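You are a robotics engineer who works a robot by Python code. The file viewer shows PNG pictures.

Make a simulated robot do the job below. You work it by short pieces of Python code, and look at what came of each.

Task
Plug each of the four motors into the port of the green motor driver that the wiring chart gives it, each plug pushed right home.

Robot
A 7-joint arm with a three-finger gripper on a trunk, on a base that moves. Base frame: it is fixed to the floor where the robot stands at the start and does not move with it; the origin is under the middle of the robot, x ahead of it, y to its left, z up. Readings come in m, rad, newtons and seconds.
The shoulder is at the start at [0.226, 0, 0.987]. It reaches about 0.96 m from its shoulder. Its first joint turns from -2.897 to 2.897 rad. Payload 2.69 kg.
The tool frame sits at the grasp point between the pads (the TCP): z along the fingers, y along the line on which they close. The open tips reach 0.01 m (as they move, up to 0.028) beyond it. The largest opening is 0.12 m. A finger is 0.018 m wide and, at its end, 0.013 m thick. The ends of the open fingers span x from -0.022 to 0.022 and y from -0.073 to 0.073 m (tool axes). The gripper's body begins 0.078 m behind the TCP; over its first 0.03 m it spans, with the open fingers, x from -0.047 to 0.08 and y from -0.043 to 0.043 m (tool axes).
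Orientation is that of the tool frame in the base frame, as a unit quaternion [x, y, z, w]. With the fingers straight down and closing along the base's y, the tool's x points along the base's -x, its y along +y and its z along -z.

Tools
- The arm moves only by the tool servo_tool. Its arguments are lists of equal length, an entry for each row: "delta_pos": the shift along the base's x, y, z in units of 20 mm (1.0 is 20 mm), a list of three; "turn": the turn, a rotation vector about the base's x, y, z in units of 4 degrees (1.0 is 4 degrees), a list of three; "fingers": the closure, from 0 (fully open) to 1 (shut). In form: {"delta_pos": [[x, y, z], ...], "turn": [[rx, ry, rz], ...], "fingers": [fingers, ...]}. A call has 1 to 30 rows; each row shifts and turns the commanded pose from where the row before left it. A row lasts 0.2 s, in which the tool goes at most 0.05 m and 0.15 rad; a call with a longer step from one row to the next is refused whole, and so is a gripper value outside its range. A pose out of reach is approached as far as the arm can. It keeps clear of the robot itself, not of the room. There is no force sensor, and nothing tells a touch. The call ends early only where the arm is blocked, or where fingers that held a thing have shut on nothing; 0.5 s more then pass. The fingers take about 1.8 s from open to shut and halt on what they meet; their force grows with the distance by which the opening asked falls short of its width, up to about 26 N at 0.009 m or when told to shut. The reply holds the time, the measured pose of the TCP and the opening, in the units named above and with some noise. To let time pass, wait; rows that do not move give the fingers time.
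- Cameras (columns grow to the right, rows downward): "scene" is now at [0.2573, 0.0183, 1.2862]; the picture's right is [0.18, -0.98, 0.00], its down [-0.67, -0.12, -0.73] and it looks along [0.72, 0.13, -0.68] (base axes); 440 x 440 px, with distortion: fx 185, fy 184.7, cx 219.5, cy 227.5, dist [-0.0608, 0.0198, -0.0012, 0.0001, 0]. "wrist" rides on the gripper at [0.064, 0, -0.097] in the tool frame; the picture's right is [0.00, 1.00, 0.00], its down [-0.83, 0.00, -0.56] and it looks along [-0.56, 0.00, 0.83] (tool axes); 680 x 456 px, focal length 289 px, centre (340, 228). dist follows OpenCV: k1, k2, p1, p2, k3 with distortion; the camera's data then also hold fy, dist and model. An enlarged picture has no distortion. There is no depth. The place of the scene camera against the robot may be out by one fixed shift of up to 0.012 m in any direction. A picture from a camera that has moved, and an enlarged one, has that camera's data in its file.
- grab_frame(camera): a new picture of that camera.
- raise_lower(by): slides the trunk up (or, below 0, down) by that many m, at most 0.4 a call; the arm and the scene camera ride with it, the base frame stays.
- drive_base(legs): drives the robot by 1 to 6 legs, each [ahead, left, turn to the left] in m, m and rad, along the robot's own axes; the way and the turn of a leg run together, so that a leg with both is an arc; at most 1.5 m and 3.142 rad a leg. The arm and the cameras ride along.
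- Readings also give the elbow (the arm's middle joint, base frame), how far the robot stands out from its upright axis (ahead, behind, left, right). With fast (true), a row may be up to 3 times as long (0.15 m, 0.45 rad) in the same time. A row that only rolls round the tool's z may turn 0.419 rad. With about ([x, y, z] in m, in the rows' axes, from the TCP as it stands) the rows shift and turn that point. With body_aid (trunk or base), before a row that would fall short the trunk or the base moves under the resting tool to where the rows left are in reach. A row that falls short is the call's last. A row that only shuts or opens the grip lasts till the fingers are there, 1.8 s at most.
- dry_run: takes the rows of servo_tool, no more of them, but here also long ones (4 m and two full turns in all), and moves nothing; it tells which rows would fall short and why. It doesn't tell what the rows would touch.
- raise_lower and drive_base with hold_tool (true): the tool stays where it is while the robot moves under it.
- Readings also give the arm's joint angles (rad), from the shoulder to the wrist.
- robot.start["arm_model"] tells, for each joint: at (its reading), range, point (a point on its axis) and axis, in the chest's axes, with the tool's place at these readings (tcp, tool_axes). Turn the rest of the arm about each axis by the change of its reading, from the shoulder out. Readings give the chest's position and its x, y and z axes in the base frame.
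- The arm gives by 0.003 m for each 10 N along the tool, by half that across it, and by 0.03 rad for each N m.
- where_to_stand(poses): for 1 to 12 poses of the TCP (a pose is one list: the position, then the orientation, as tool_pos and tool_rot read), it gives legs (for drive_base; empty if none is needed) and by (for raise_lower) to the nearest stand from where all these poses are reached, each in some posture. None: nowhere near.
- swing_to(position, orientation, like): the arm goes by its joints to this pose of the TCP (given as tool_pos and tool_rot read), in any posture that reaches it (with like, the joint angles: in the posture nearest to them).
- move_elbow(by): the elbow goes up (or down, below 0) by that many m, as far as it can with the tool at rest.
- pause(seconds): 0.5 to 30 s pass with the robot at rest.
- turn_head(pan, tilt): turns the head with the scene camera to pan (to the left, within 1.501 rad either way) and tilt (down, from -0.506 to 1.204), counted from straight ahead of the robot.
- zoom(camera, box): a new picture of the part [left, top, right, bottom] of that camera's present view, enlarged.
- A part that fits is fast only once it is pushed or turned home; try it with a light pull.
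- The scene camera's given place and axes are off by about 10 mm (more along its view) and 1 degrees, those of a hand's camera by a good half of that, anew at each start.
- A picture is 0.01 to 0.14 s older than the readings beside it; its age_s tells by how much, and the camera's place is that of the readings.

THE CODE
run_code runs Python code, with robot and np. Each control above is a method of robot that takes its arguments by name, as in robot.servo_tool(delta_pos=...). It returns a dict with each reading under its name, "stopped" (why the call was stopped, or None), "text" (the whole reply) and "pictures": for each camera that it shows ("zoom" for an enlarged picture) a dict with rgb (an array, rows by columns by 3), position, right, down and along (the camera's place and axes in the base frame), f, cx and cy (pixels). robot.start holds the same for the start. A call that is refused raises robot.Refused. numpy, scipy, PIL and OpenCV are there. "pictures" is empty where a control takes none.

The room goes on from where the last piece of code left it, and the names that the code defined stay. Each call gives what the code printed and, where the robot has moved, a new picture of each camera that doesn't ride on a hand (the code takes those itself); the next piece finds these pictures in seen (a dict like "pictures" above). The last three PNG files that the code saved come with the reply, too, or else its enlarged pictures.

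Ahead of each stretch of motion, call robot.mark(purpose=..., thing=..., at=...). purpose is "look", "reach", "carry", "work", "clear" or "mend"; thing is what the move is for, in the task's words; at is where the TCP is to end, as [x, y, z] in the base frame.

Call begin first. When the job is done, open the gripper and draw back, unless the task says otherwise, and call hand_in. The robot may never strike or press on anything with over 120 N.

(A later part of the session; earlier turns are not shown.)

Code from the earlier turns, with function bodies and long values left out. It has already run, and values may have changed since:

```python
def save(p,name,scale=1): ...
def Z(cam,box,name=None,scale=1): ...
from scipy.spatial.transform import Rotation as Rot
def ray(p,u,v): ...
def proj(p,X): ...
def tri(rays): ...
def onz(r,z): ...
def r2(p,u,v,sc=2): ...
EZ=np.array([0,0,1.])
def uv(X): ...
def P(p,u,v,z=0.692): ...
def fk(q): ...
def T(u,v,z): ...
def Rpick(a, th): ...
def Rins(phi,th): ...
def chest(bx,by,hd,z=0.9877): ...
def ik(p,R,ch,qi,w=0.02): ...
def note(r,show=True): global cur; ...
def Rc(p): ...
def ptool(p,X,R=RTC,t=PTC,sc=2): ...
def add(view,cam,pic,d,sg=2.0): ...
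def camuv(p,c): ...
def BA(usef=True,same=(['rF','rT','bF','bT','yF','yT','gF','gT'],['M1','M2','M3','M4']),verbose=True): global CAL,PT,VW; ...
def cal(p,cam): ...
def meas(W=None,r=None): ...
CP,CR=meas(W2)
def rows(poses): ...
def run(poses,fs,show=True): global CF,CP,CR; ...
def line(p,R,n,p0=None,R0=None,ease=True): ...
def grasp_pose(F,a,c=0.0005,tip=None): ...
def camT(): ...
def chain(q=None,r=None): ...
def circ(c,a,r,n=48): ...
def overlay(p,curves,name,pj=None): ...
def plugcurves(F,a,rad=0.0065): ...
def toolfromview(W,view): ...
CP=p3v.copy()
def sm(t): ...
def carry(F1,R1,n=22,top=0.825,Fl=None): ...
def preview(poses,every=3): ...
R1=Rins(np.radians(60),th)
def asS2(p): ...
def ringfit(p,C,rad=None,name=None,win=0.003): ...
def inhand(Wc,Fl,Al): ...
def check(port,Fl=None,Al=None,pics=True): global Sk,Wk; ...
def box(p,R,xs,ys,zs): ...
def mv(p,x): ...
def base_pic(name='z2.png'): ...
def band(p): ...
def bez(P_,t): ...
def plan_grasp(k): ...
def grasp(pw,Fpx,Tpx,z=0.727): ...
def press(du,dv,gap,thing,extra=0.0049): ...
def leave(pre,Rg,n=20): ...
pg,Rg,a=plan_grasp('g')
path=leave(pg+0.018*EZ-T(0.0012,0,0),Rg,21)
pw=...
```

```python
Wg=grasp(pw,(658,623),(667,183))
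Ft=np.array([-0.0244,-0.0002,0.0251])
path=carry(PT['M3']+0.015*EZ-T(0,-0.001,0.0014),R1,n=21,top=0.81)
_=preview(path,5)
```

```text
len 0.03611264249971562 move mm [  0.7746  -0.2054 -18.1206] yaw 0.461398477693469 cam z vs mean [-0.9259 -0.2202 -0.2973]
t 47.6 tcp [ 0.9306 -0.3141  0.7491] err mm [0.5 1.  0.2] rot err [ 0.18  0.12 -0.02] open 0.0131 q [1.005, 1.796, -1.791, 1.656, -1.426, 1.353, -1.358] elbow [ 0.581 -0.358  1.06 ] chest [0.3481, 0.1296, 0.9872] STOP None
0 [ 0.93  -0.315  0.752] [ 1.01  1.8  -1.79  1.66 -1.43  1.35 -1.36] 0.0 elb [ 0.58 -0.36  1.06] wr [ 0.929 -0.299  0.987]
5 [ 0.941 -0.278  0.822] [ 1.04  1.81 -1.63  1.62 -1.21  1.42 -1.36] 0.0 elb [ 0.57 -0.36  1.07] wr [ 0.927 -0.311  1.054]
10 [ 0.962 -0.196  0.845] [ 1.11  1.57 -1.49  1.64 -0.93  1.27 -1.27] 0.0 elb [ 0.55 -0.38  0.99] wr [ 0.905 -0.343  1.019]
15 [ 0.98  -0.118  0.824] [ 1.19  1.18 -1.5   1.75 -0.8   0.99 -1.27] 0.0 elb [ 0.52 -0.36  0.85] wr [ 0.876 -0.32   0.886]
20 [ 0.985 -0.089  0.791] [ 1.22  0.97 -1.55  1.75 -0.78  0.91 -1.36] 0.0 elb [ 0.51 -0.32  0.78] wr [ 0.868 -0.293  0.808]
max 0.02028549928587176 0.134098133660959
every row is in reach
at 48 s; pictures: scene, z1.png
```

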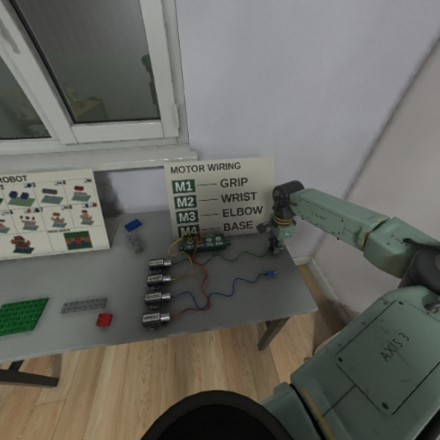

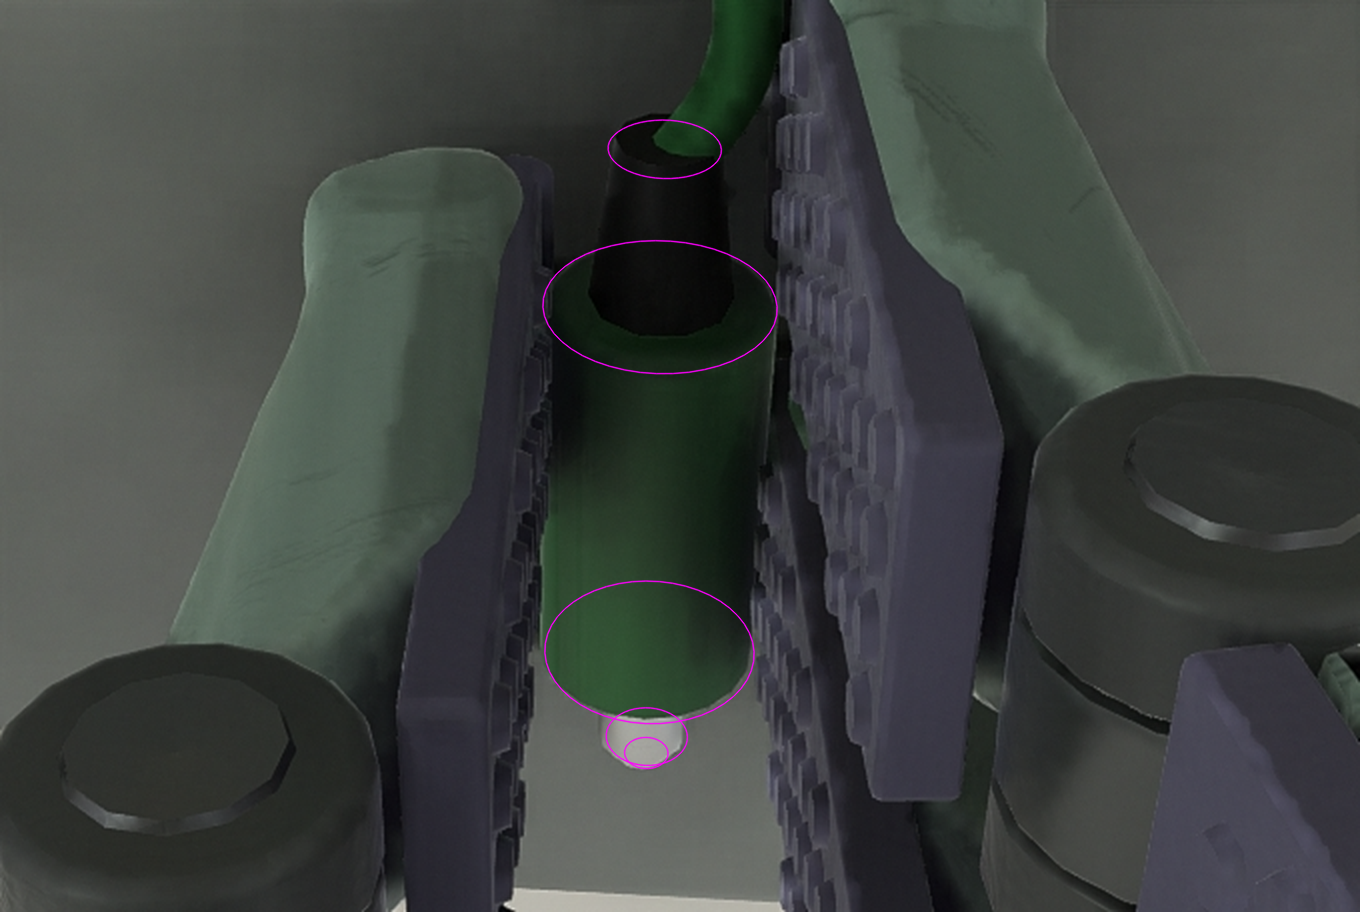

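```python
Ft=np.array([-0.0236,-0.0002,0.0250])
path=carry(PT['M3']+0.015*EZ-T(0,-0.001,0.0014),R1,n=21,top=0.81)
robot.mark(purpose='carry',thing='green ELBOW motor plug to port M3',at=path[-1][0].tolist())
run(path,1.0)
C,F,A=check('M3');_=Z('scene',[140,190,320,350],'z3.png',2)
```

```text
t 52.3 tcp [ 0.9864 -0.089   0.7899] err mm [ 1.   0.3 -0.7] rot err [-0.07 -0.19  0.16] open 0.0131 q [1.211, 0.965, -1.543, 1.745, -0.78, 0.911, -1.365] elbow [ 0.51  -0.322  0.782] chest [0.3482, 0.1296, 0.987] STOP None
port [ 0.9977 -0.0697  0.7505] 71 0.018 port-tip mm [ 0.31 -0.54 -5.76] face gap mm 14.76 axis [ 0.0028 -0.0033 -1.    ]
at 52 s; pictures: scene, z1.png, z2.png, z3.png
```

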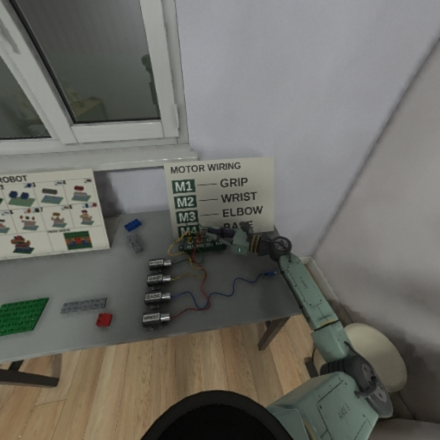

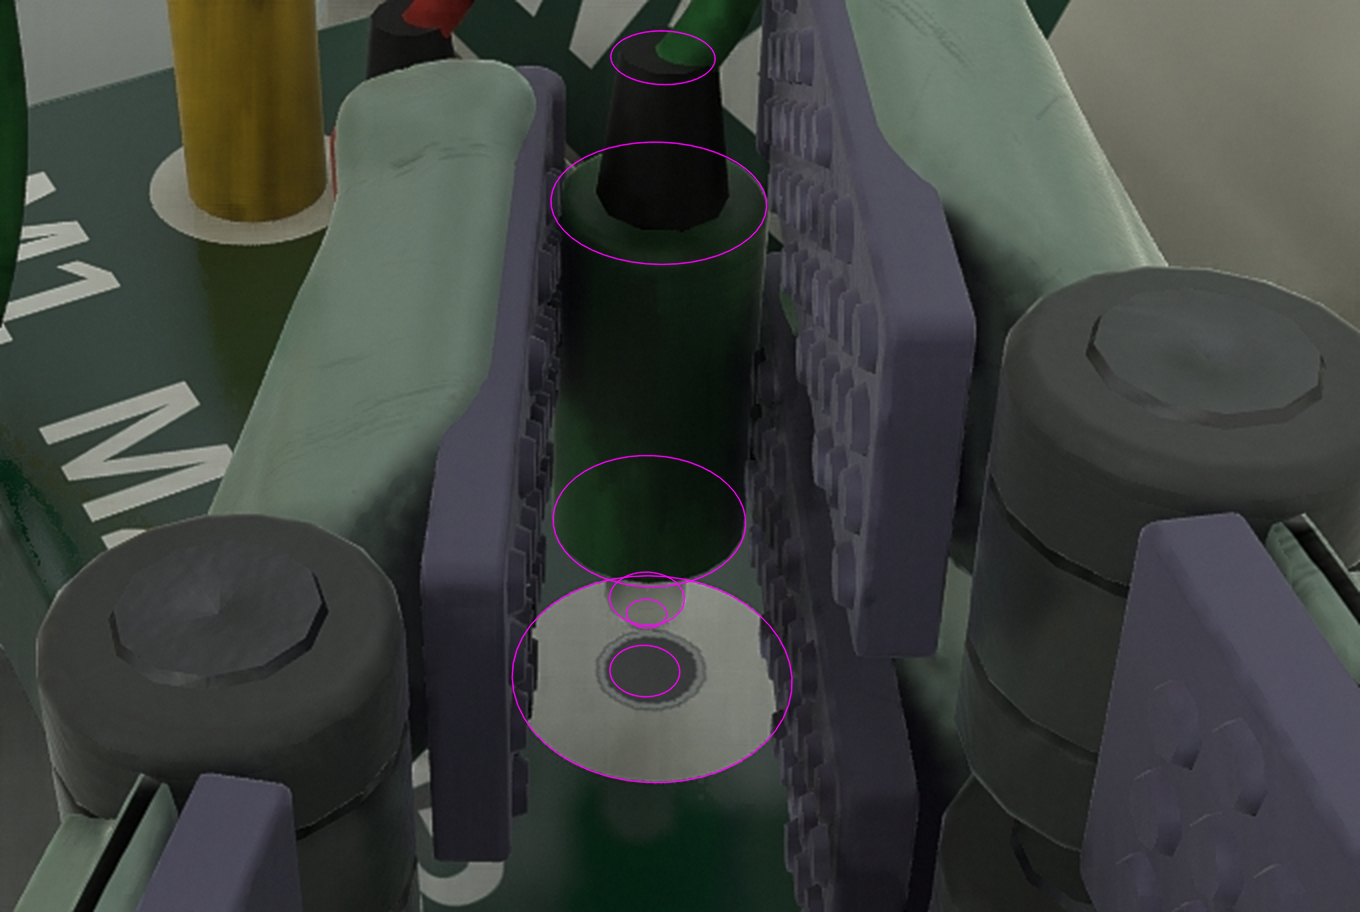

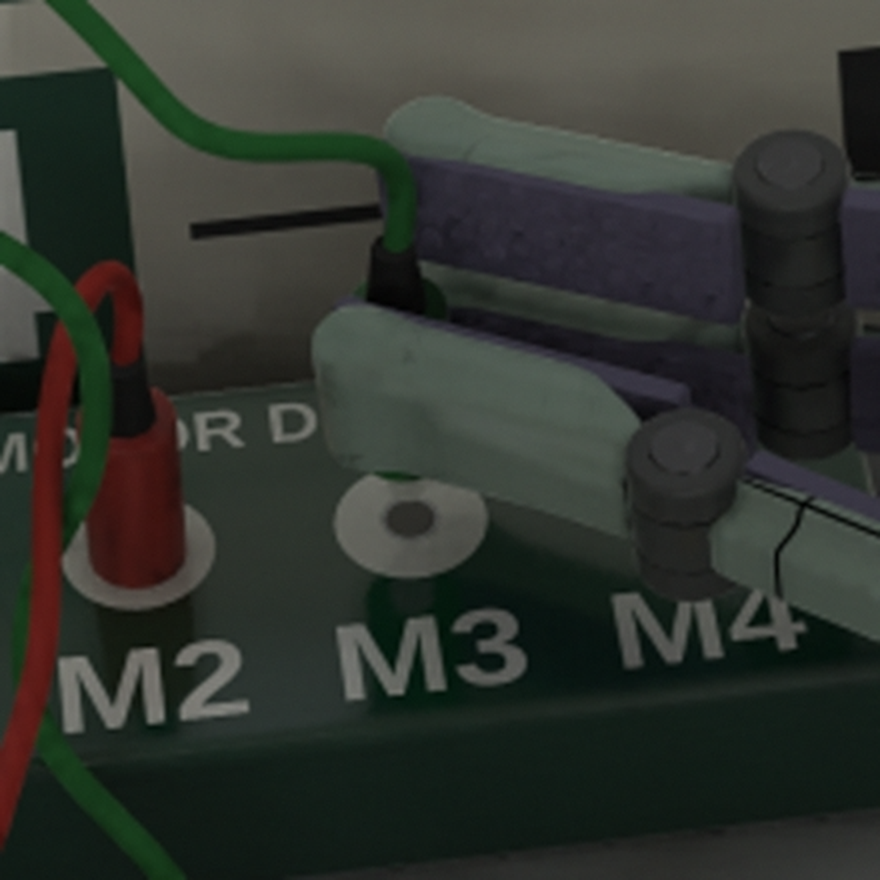

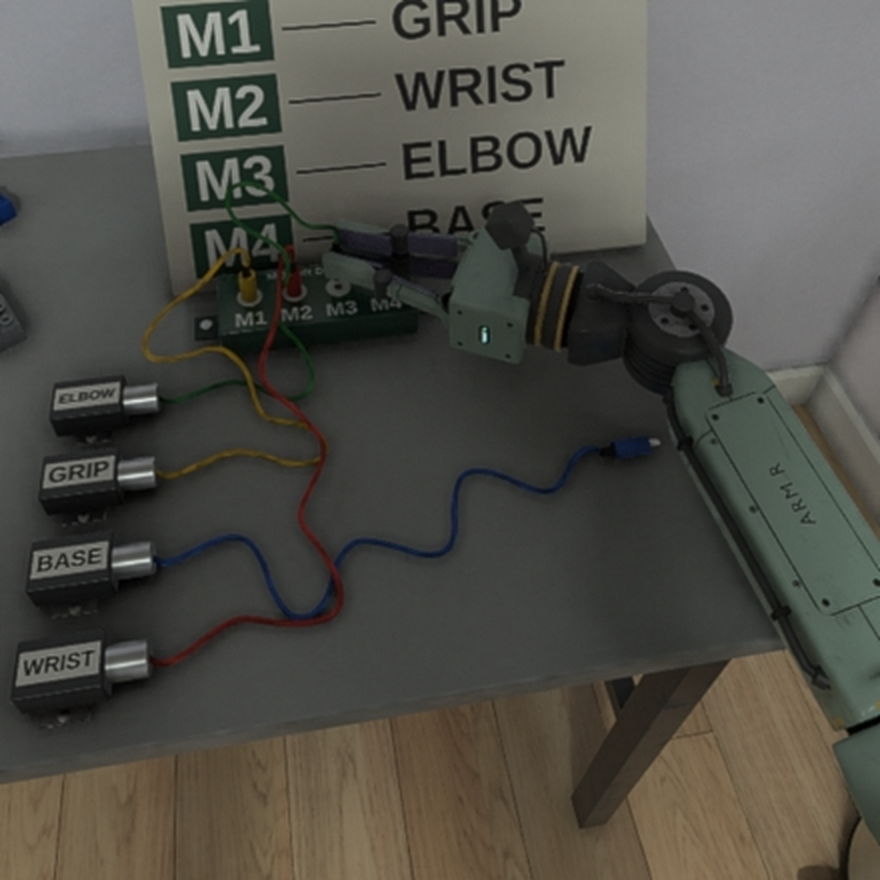

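```python
press(0.0004,-0.00065,0.01476,'green ELBOW motor plug into port M3')
_=Z('wrist',[280,185,420,305],'z1.png',2)
```

```text
t 54.6 tcp [ 0.9866 -0.0899  0.7748] err mm [ 0.8 -0.   3.9] rot err [ 0.29 -0.66 -0.13] open 0.0131 q [1.215, 0.932, -1.553, 1.717, -0.784, 0.927, -1.405] elbow [ 0.507 -0.314  0.774] chest [0.3477, 0.1295, 0.9871] STOP None
(502, 610, 108)
at 55 s; pictures: scene, z3.png, z1.png
```

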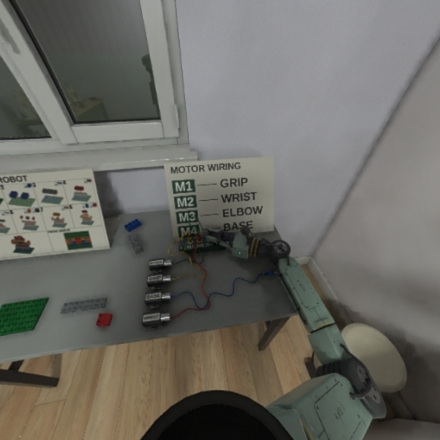

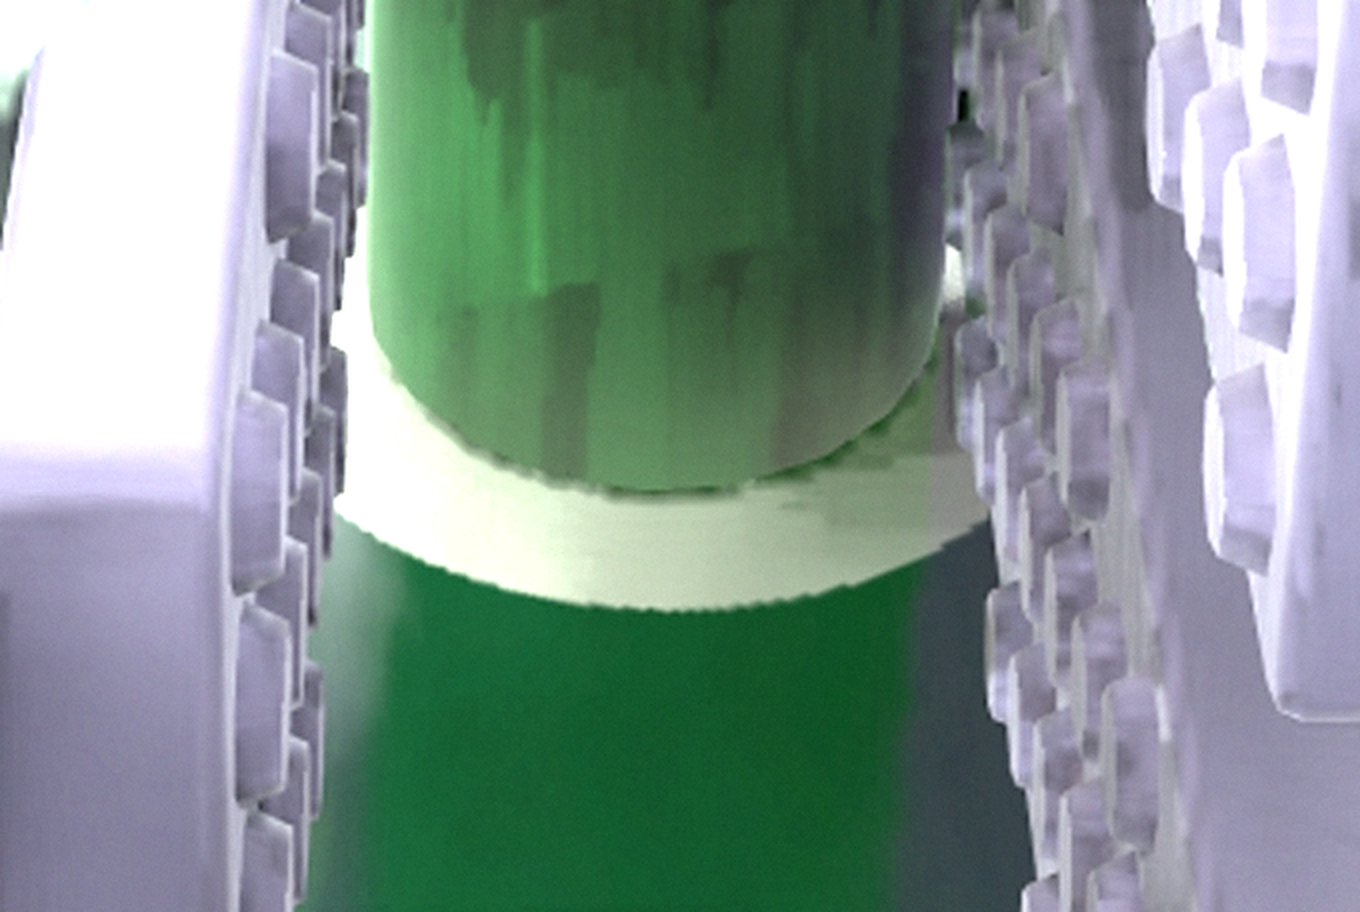

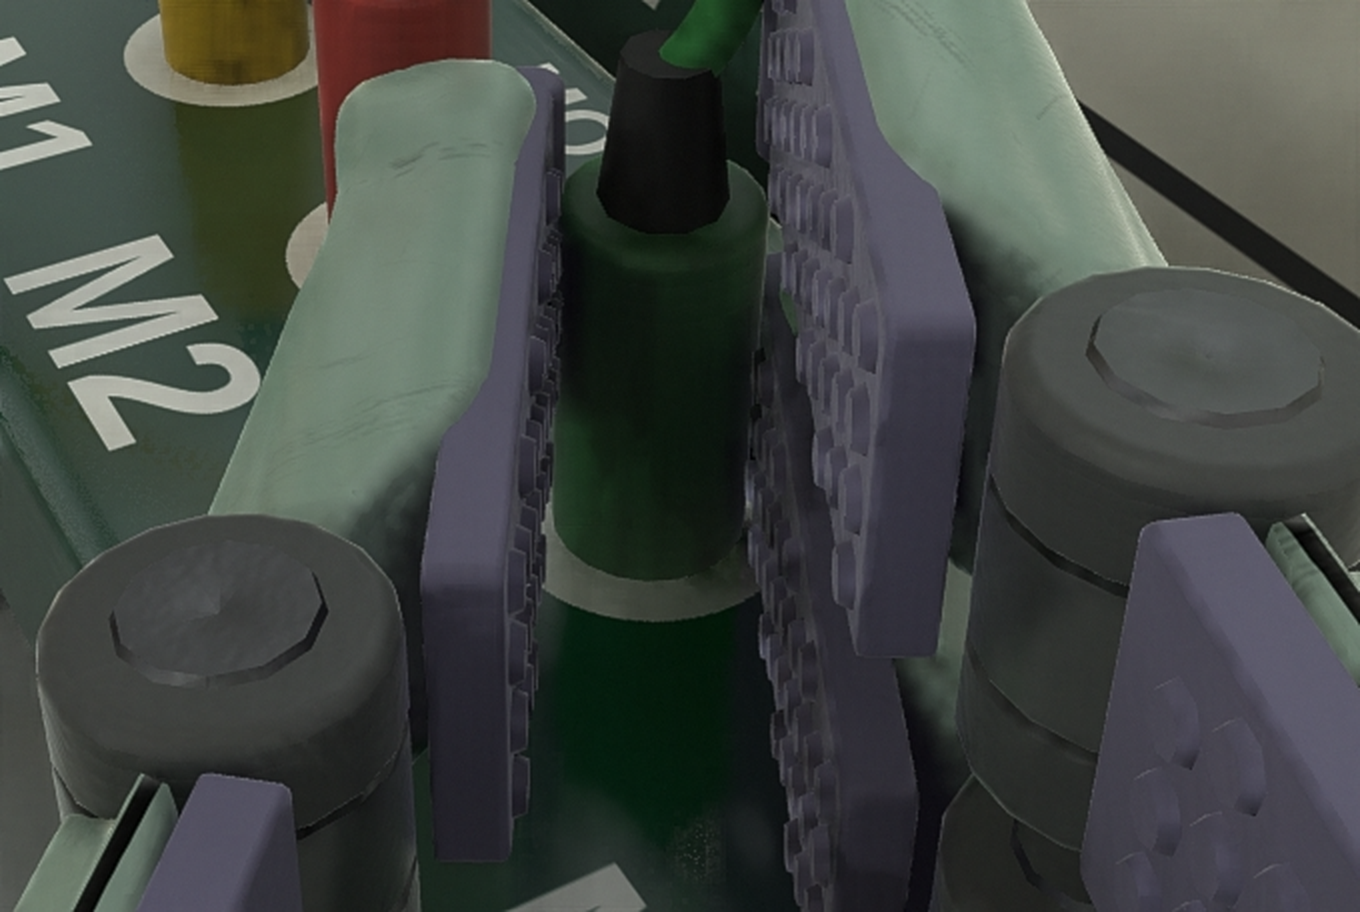

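```python
run(line(CP-0.0012*EZ,CR,2,ease=False),1.0)
b=base_pic();print(band(b));print(b['rgb'][236:256,322:338].mean(1).round().T)
```

```text
t 55.1 tcp [ 0.9866 -0.09    0.7747] err mm [ 0.8 -0.   5. ] rot err [ 0.3  -0.66 -0.02] open 0.0131 q [1.215, 0.932, -1.553, 1.717, -0.784, 0.927, -1.405] elbow [ 0.507 -0.314  0.774] chest [0.3477, 0.1295, 0.9871] STOP None
(486, 600, 114)
[[40. 40. 40. 40. 40. 38. 44. 57. 70. 76. 80. 79. 79. 80. 79. 79. 79. 79. 79. 79.]
 [57. 58. 58. 58. 58. 56. 60. 70. 81. 85. 88. 87. 86. 87. 86. 87. 86. 87. 86. 87.]
 [39. 39. 39. 39. 39. 37. 43. 54. 66. 72. 75. 74. 74. 75. 74. 74. 74. 74. 74. 75.]]
at 55 s; pictures: scene, z2.png
```

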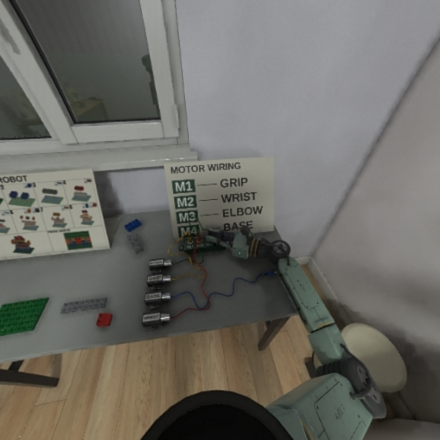

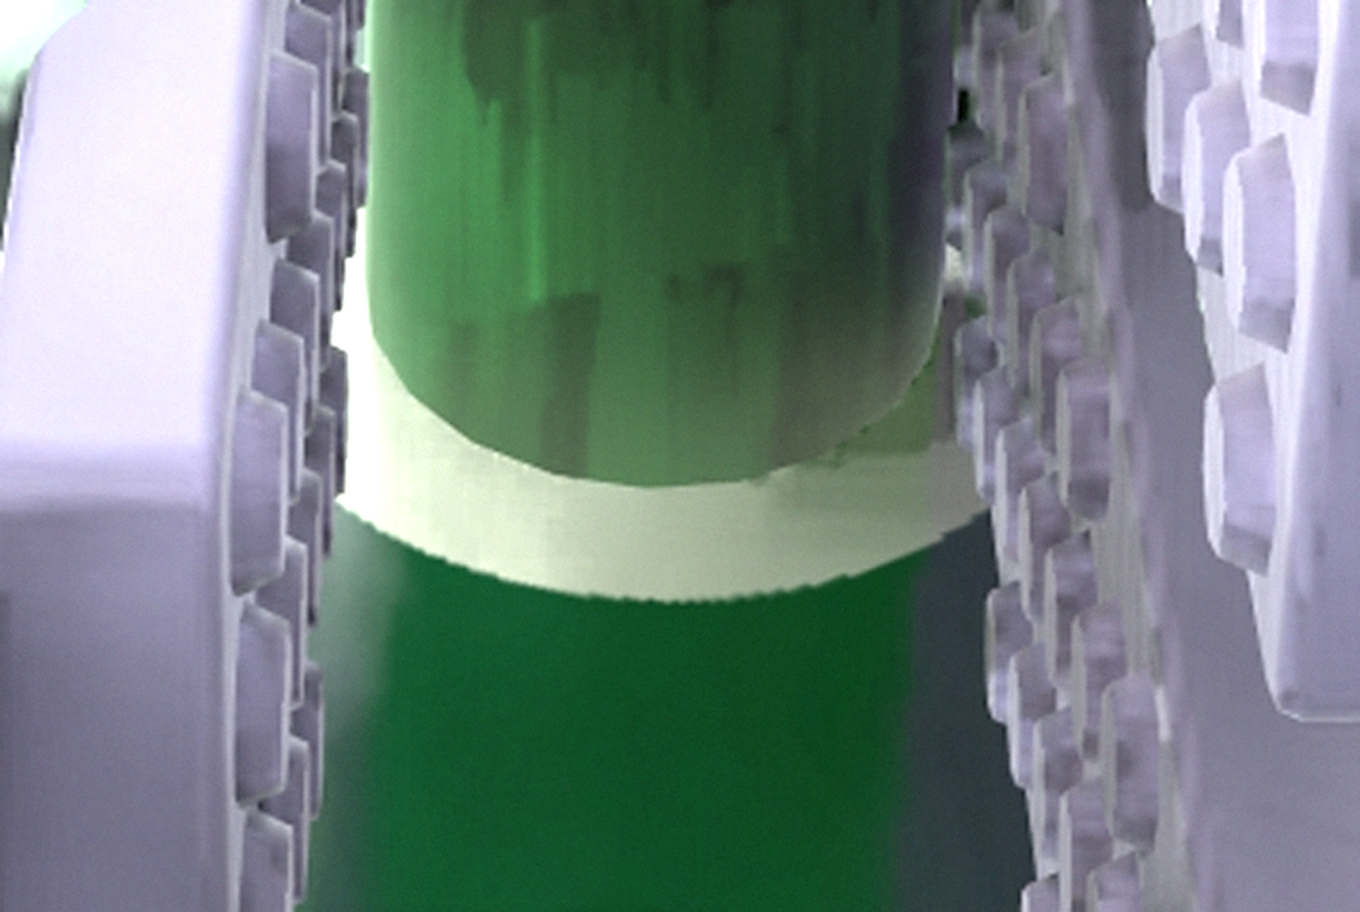

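```python
run(line(CP+0.0056*EZ,CR,3,ease=False),1.0)
print(band(base_pic()))
```

```text
t 55.9 tcp [ 0.9868 -0.0894  0.7752] err mm [ 1.   0.5 -0.1] rot err [-0.03 -0.36  0.11] open 0.0131 q [1.213, 0.939, -1.553, 1.721, -0.787, 0.925, -1.396] elbow [ 0.511 -0.312  0.776] chest [0.3481, 0.1296, 0.9869] STOP None
(488, 602, 114)
at 56 s; pictures: scene, z2.png
```

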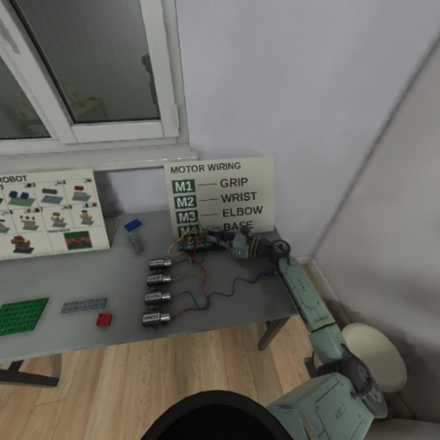

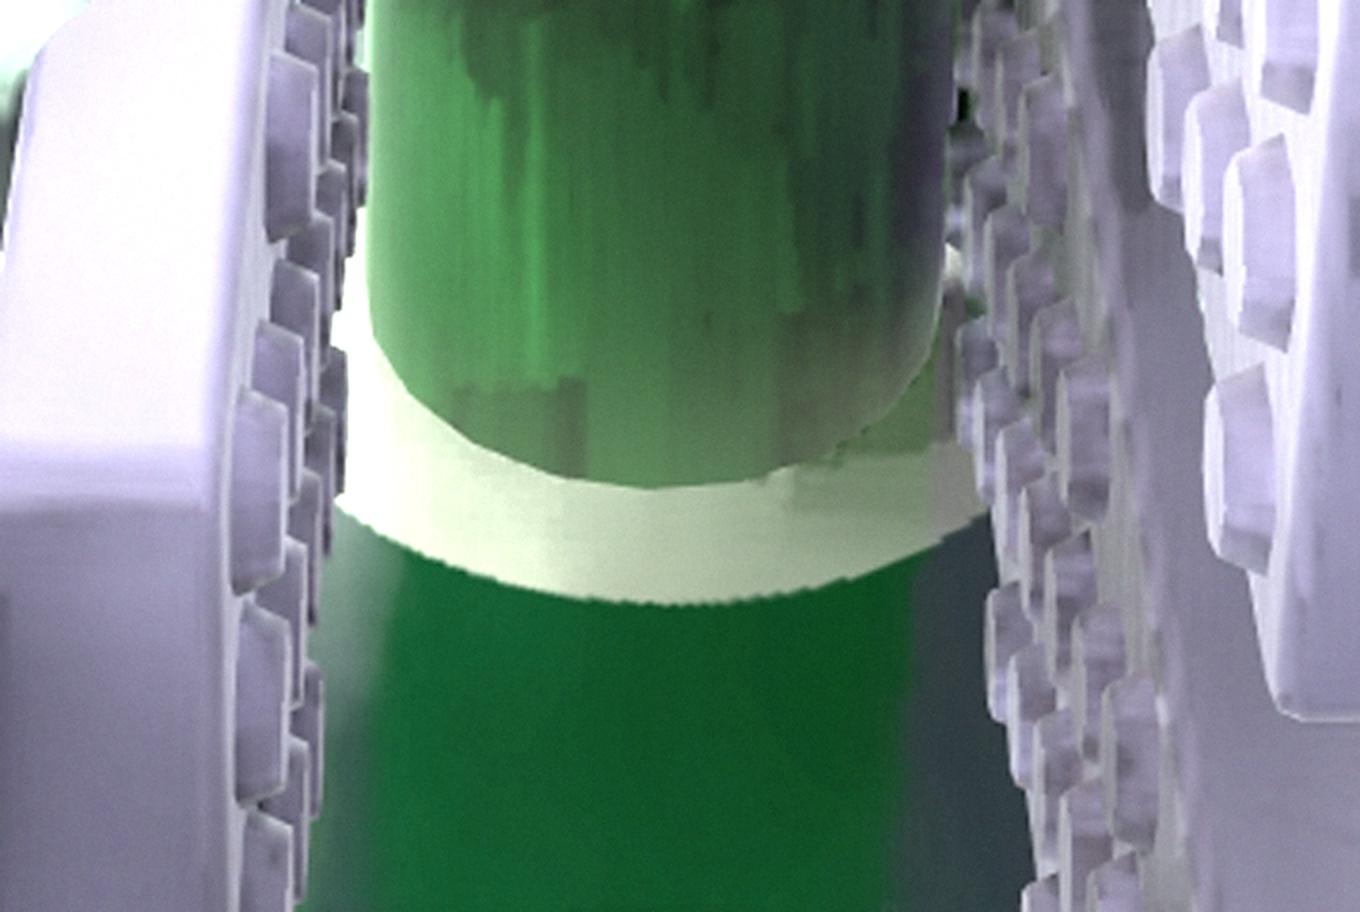

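```python
run([(CP+0.001*EZ,CR)],1.0)
bb=band(base_pic('z3.png'));print(bb)
pg,Rg,a=plan_grasp('b')
path=leave(pg+0.018*EZ-T(0.0012,0,0),Rg,21)
if bb[1]<=608 and preview(path,5).startswith('every'):
    robot.mark(purpose='clear',thing='green ELBOW motor plug',at=CP.tolist())
    run([(CP,CR)],0.78)
    robot.mark(purpose='reach',thing='blue BASE motor plug',at=pg.tolist())
    run(path,0.78)
    Wp=Z('wrist',[280,150,420,270]);pw=cal(Wp,'w')
    overlay(pw,plugcurves(PT['bF'],a),'z1.png')
    Z('scene',[140,200,310,340],'z2.png',2);Z('scene',[176,212,228,264],'z3.png',2)
```

```text
t 56.2 tcp [ 0.9868 -0.0897  0.7747] err mm [ 1.   0.2 -1.6] rot err [-0.25 -0.29 -0.05] open 0.0131 q [1.215, 0.941, -1.555, 1.723, -0.791, 0.922, -1.395] elbow [ 0.51  -0.317  0.777] chest [0.3482, 0.1296, 0.9869] STOP None
(488, 604, 116)
0 [ 0.984 -0.093  0.777] [ 1.22  0.95 -1.55  1.73 -0.79  0.93 -1.39] 0.0 elb [ 0.51 -0.32  0.78] wr [ 0.866 -0.296  0.794]
5 [ 0.96  -0.13   0.801] [ 1.25  1.14 -1.53  1.77 -0.82  1.02 -1.3 ] 0.0 elb [ 0.5  -0.35  0.84] wr [ 0.857 -0.331  0.865]
10 [ 0.906 -0.19   0.835] [ 1.27  1.55 -1.5   1.84 -0.95  1.24 -1.21] 0.0 elb [ 0.49 -0.39  0.98] wr [ 0.847 -0.337  1.009]
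15 [ 0.846 -0.24   0.815] [ 1.29  1.82 -1.57  2.   -1.22  1.35 -1.19] 0.0 elb [ 0.48 -0.37  1.08] wr [ 0.831 -0.277  1.047]
20 [ 0.831 -0.251  0.767] [ 1.23  1.87 -1.71  2.1  -1.43  1.34 -1.1 ] 0.0 elb [ 0.51 -0.37  1.09] wr [ 0.83  -0.235  1.002]
max 0.018894750036273524 0.13032933421367923
every row is in reach
t 57.0 tcp [ 0.9857 -0.09    0.7765] err mm [-0.1 -0.1  0.2] rot err [-0.25 -0.23  0.02] open 0.0268 q [1.218, 0.944, -1.555, 1.728, -0.791, 0.922, -1.389] elbow [ 0.51  -0.315  0.775] chest [0.3481, 0.1296, 0.987] STOP None
t 61.7 tcp [ 0.8304 -0.2515  0.7684] err mm [-0.1 -0.1  1.1] rot err [0.03 0.01 0.12] open 0.0268 q [1.223, 1.892, -1.716, 2.093, -1.419, 1.321, -1.105] elbow [ 0.505 -0.367  1.095] chest [0.3481, 0.1296, 0.9867] STOP None
at 62 s; pictures: scene, z1.png, z2.png, z3.png
```

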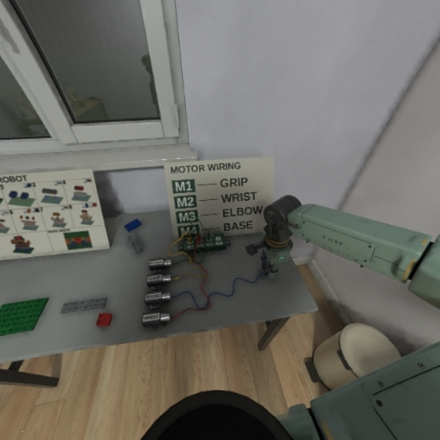

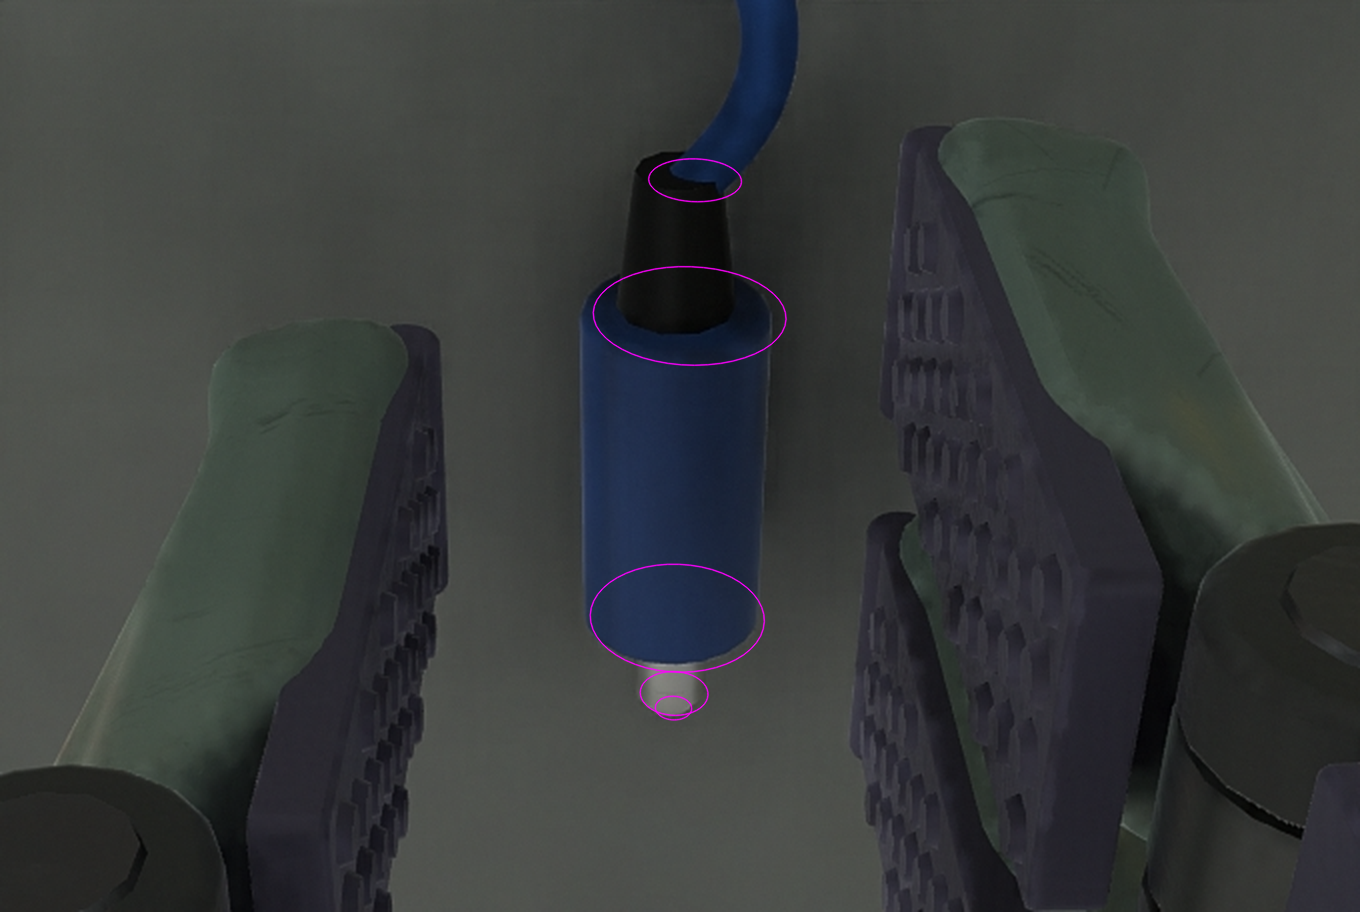

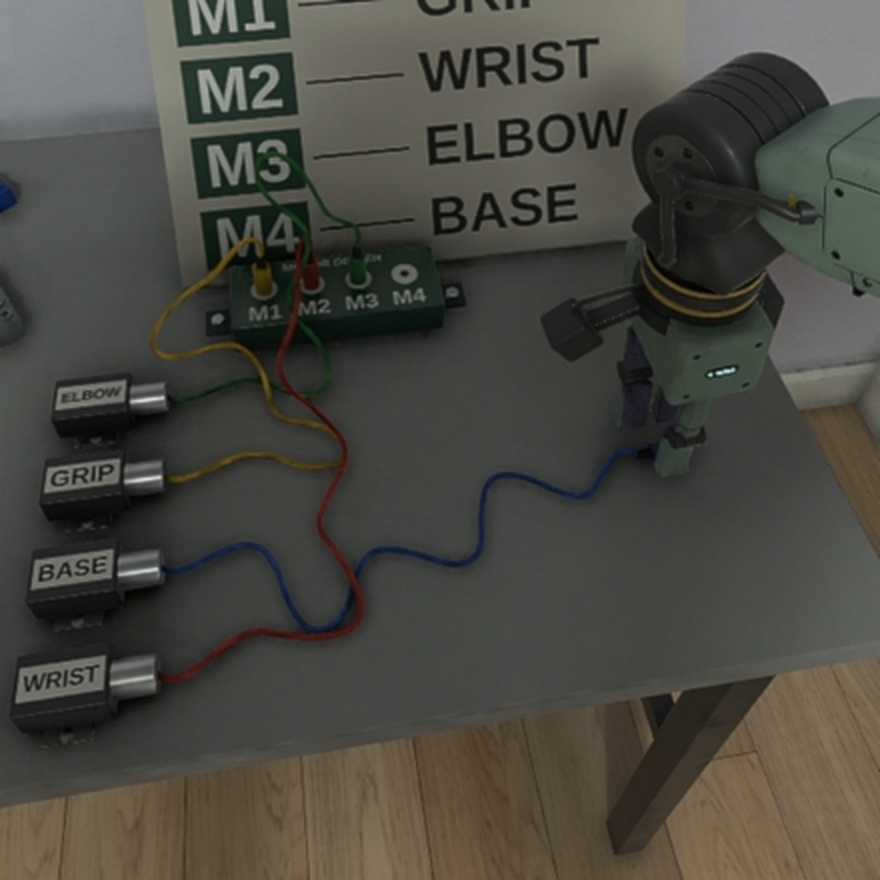

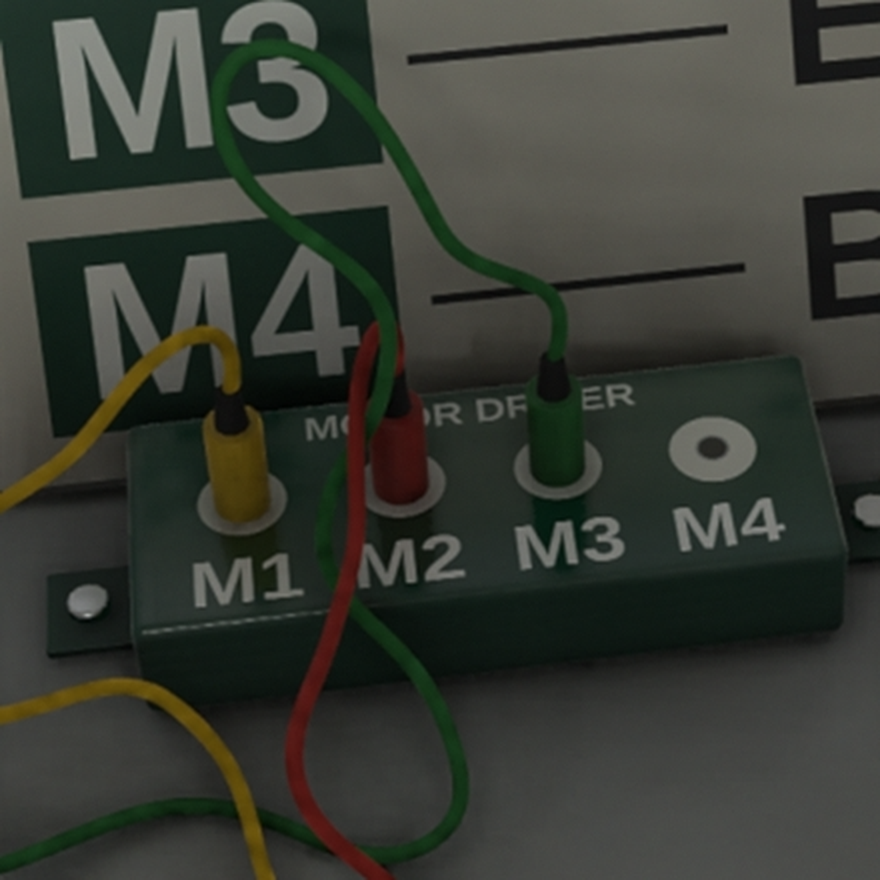

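```python
Wg=grasp(pw,(672,608),(679,171))
Ft=np.array([-0.0244,-0.0002,0.0251])
path=carry(PT['M4']+0.015*EZ-T(0,-0.0005,0.0005),R1,n=21,top=0.80)
_=preview(path,5)
```

```text
len 0.03586217431891233 move mm [  1.7797   0.435  -19.0818] yaw 0.884842008443154 cam z vs mean [-0.6152 -0.1094 -0.0335]
t 63.7 tcp [ 0.8315 -0.2497  0.7482] err mm [-0.4  1.2  0. ] rot err [ 0.11 -0.13  0.06] open 0.0127 q [1.208, 1.866, -1.758, 2.093, -1.463, 1.295, -1.103] elbow [ 0.511 -0.368  1.084] chest [0.3469, 0.13, 0.9865] STOP None
0 [ 0.832 -0.251  0.751] [ 1.21  1.87 -1.75  2.09 -1.46  1.3  -1.1 ] 0.0 elb [ 0.51 -0.37  1.09] wr [ 0.831 -0.234  0.986]
5 [ 0.858 -0.229  0.813] [ 1.24  1.84 -1.59  1.99 -1.22  1.34 -1.17] 0.0 elb [ 0.5  -0.37  1.08] wr [ 0.844 -0.263  1.046]
10 [ 0.915 -0.185  0.835] [ 1.24  1.55 -1.5   1.81 -0.95  1.23 -1.22] 0.0 elb [ 0.5  -0.38  0.98] wr [ 0.857 -0.331  1.01 ]
15 [ 0.968 -0.142  0.818] [ 1.23  1.17 -1.49  1.72 -0.79  1.04 -1.3 ] 0.0 elb [ 0.5  -0.36  0.85] wr [ 0.864 -0.344  0.88 ]
20 [ 0.985 -0.126  0.792] [ 1.22  0.98 -1.5   1.67 -0.74  1.   -1.39] 0.0 elb [ 0.51 -0.32  0.79] wr [ 0.868 -0.329  0.809]
max 0.01803255390986752 0.13354933643565917
every row is in reach
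at 65 s; pictures: scene, z1.png
```

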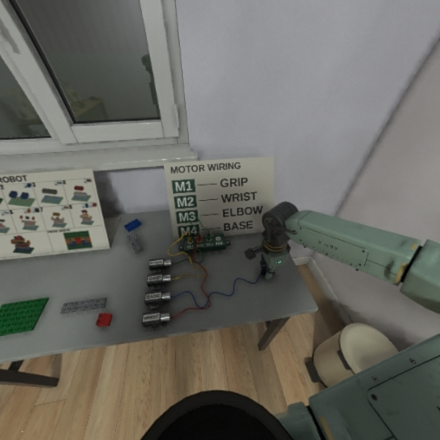

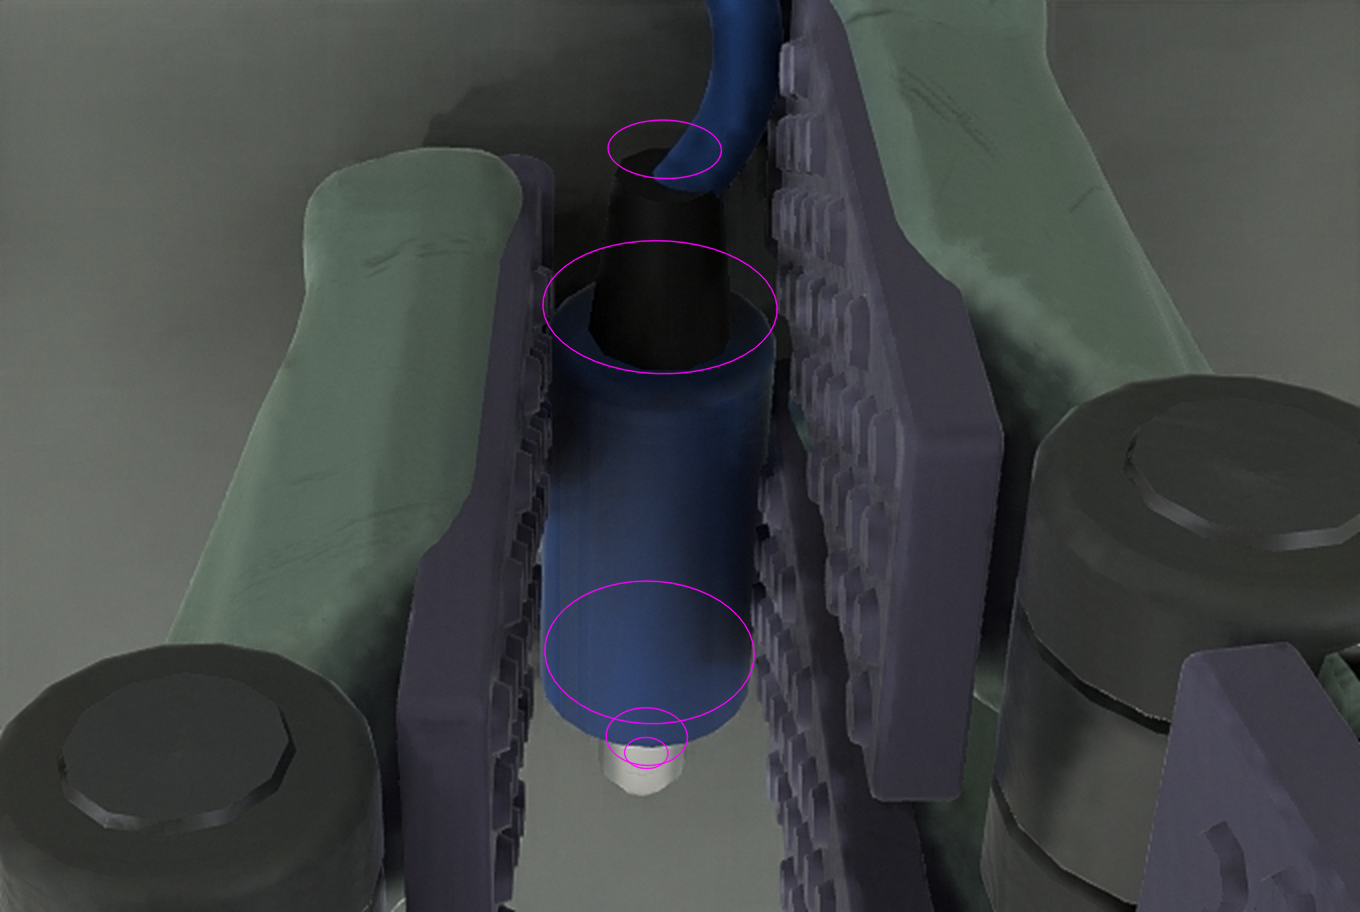

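```python
Ft=np.array([-0.0254,-0.0002,0.0249])
path=carry(PT['M4']+0.015*EZ-T(-0.0005,-0.0005,0.0005),R1,n=21,top=0.80)
robot.mark(purpose='carry',thing='blue BASE motor plug to port M4',at=path[-1][0].tolist())
run(path,1.0)
C,F,A=check('M4');_=Z('scene',[140,190,320,350],'z3.png',2)
```

```text
t 69.1 tcp [ 0.9865 -0.1248  0.7937] err mm [0.5 0.6 0.4] rot err [ 0.04 -0.09  0.14] open 0.0127 q [1.216, 0.981, -1.504, 1.669, -0.738, 0.993, -1.395] elbow [ 0.505 -0.323  0.789] chest [0.3482, 0.1304, 0.9882] STOP None
port [ 0.9972 -0.1056  0.7513] 74 0.018 port-tip mm [ 0.67 -0.48 -6.85] face gap mm 15.85 axis [ 0.0006 -0.0003 -1.    ]
at 69 s; pictures: scene, z1.png, z2.png, z3.png
```

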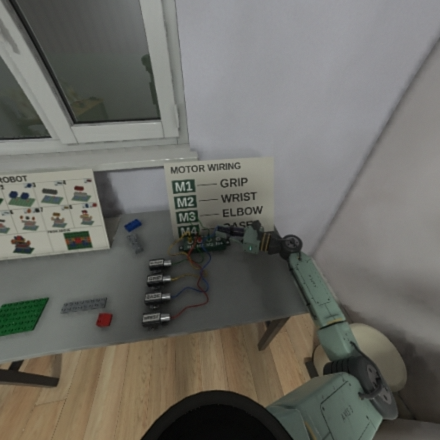

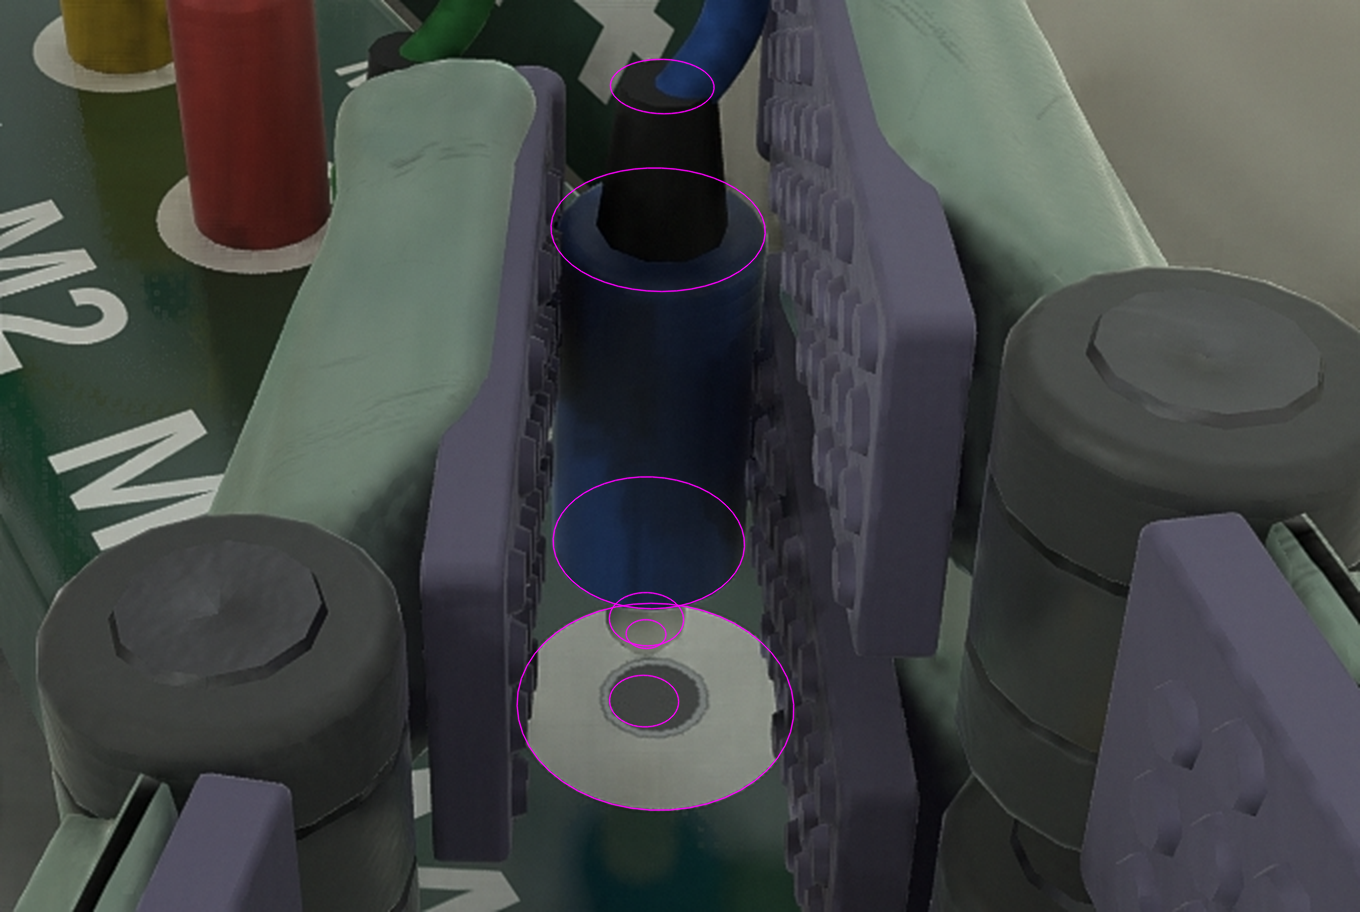

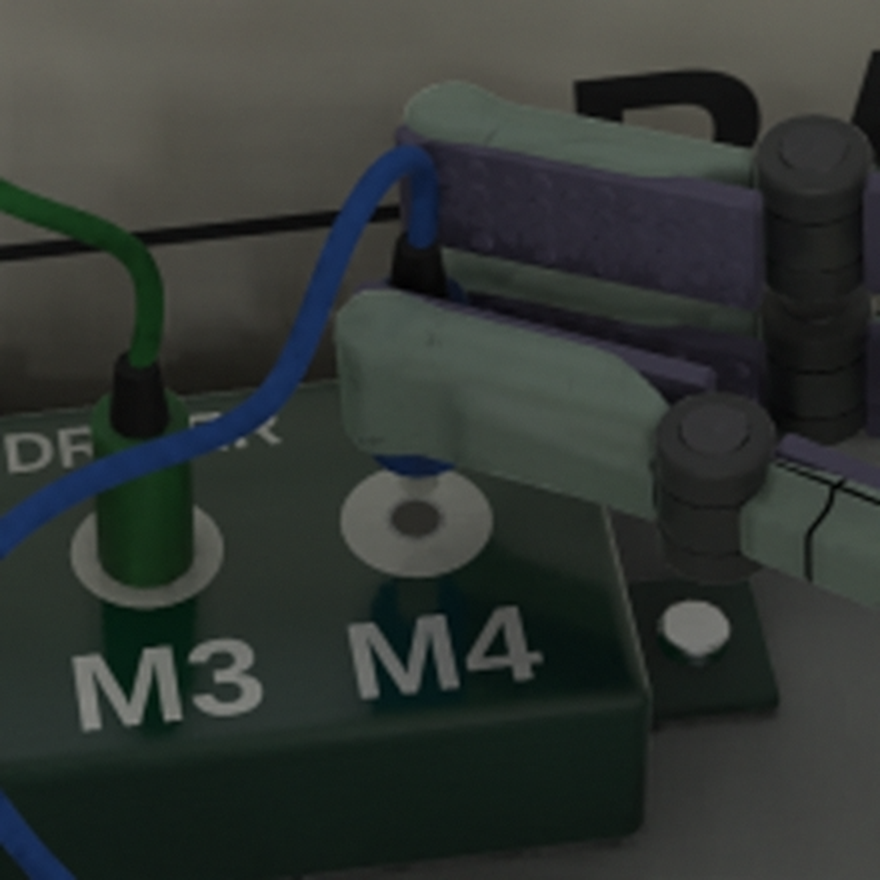

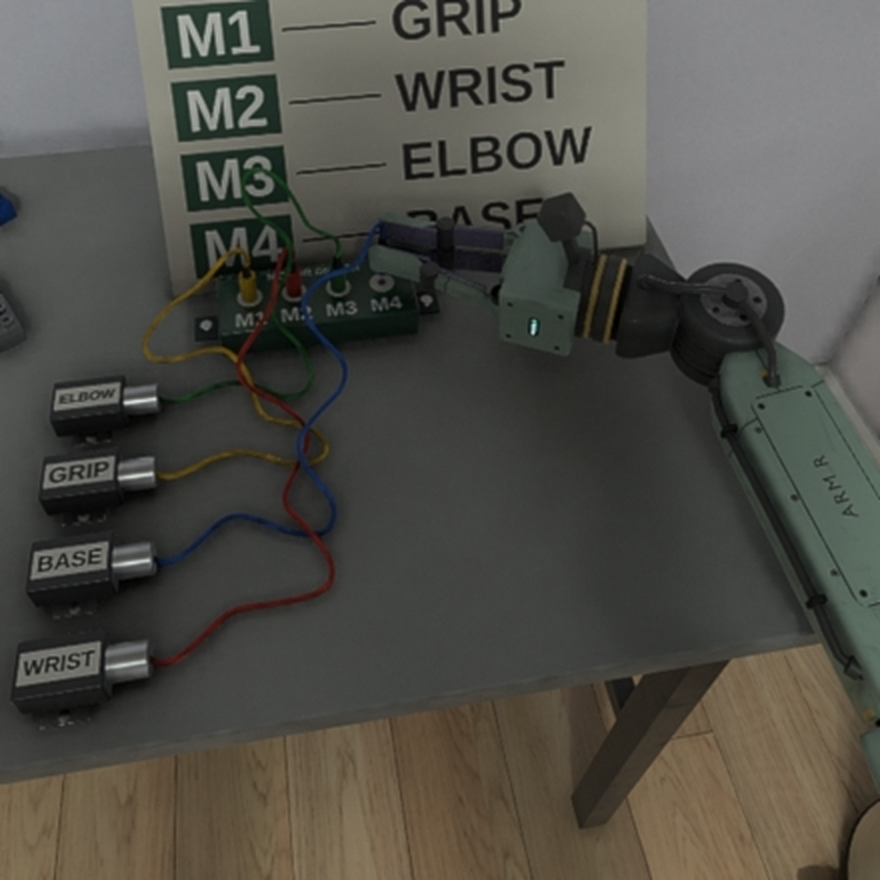

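```python
press(0.0007,-0.0004,0.01585,'blue BASE motor plug into port M4',extra=0.0055)
_=Z('wrist',[280,185,420,305],'z1.png',2)
```

```text
t 71.5 tcp [ 0.9873 -0.1253  0.7775] err mm [0.5 0.5 5.6] rot err [ 0.54 -0.6  -0.01] open 0.0127 q [1.213, 0.948, -1.513, 1.637, -0.742, 1.011, -1.436] elbow [ 0.508 -0.314  0.78 ] chest [0.3476, 0.1297, 0.9886] STOP None
(410, 686, 276)
at 72 s; pictures: scene, z3.png, z1.png
```

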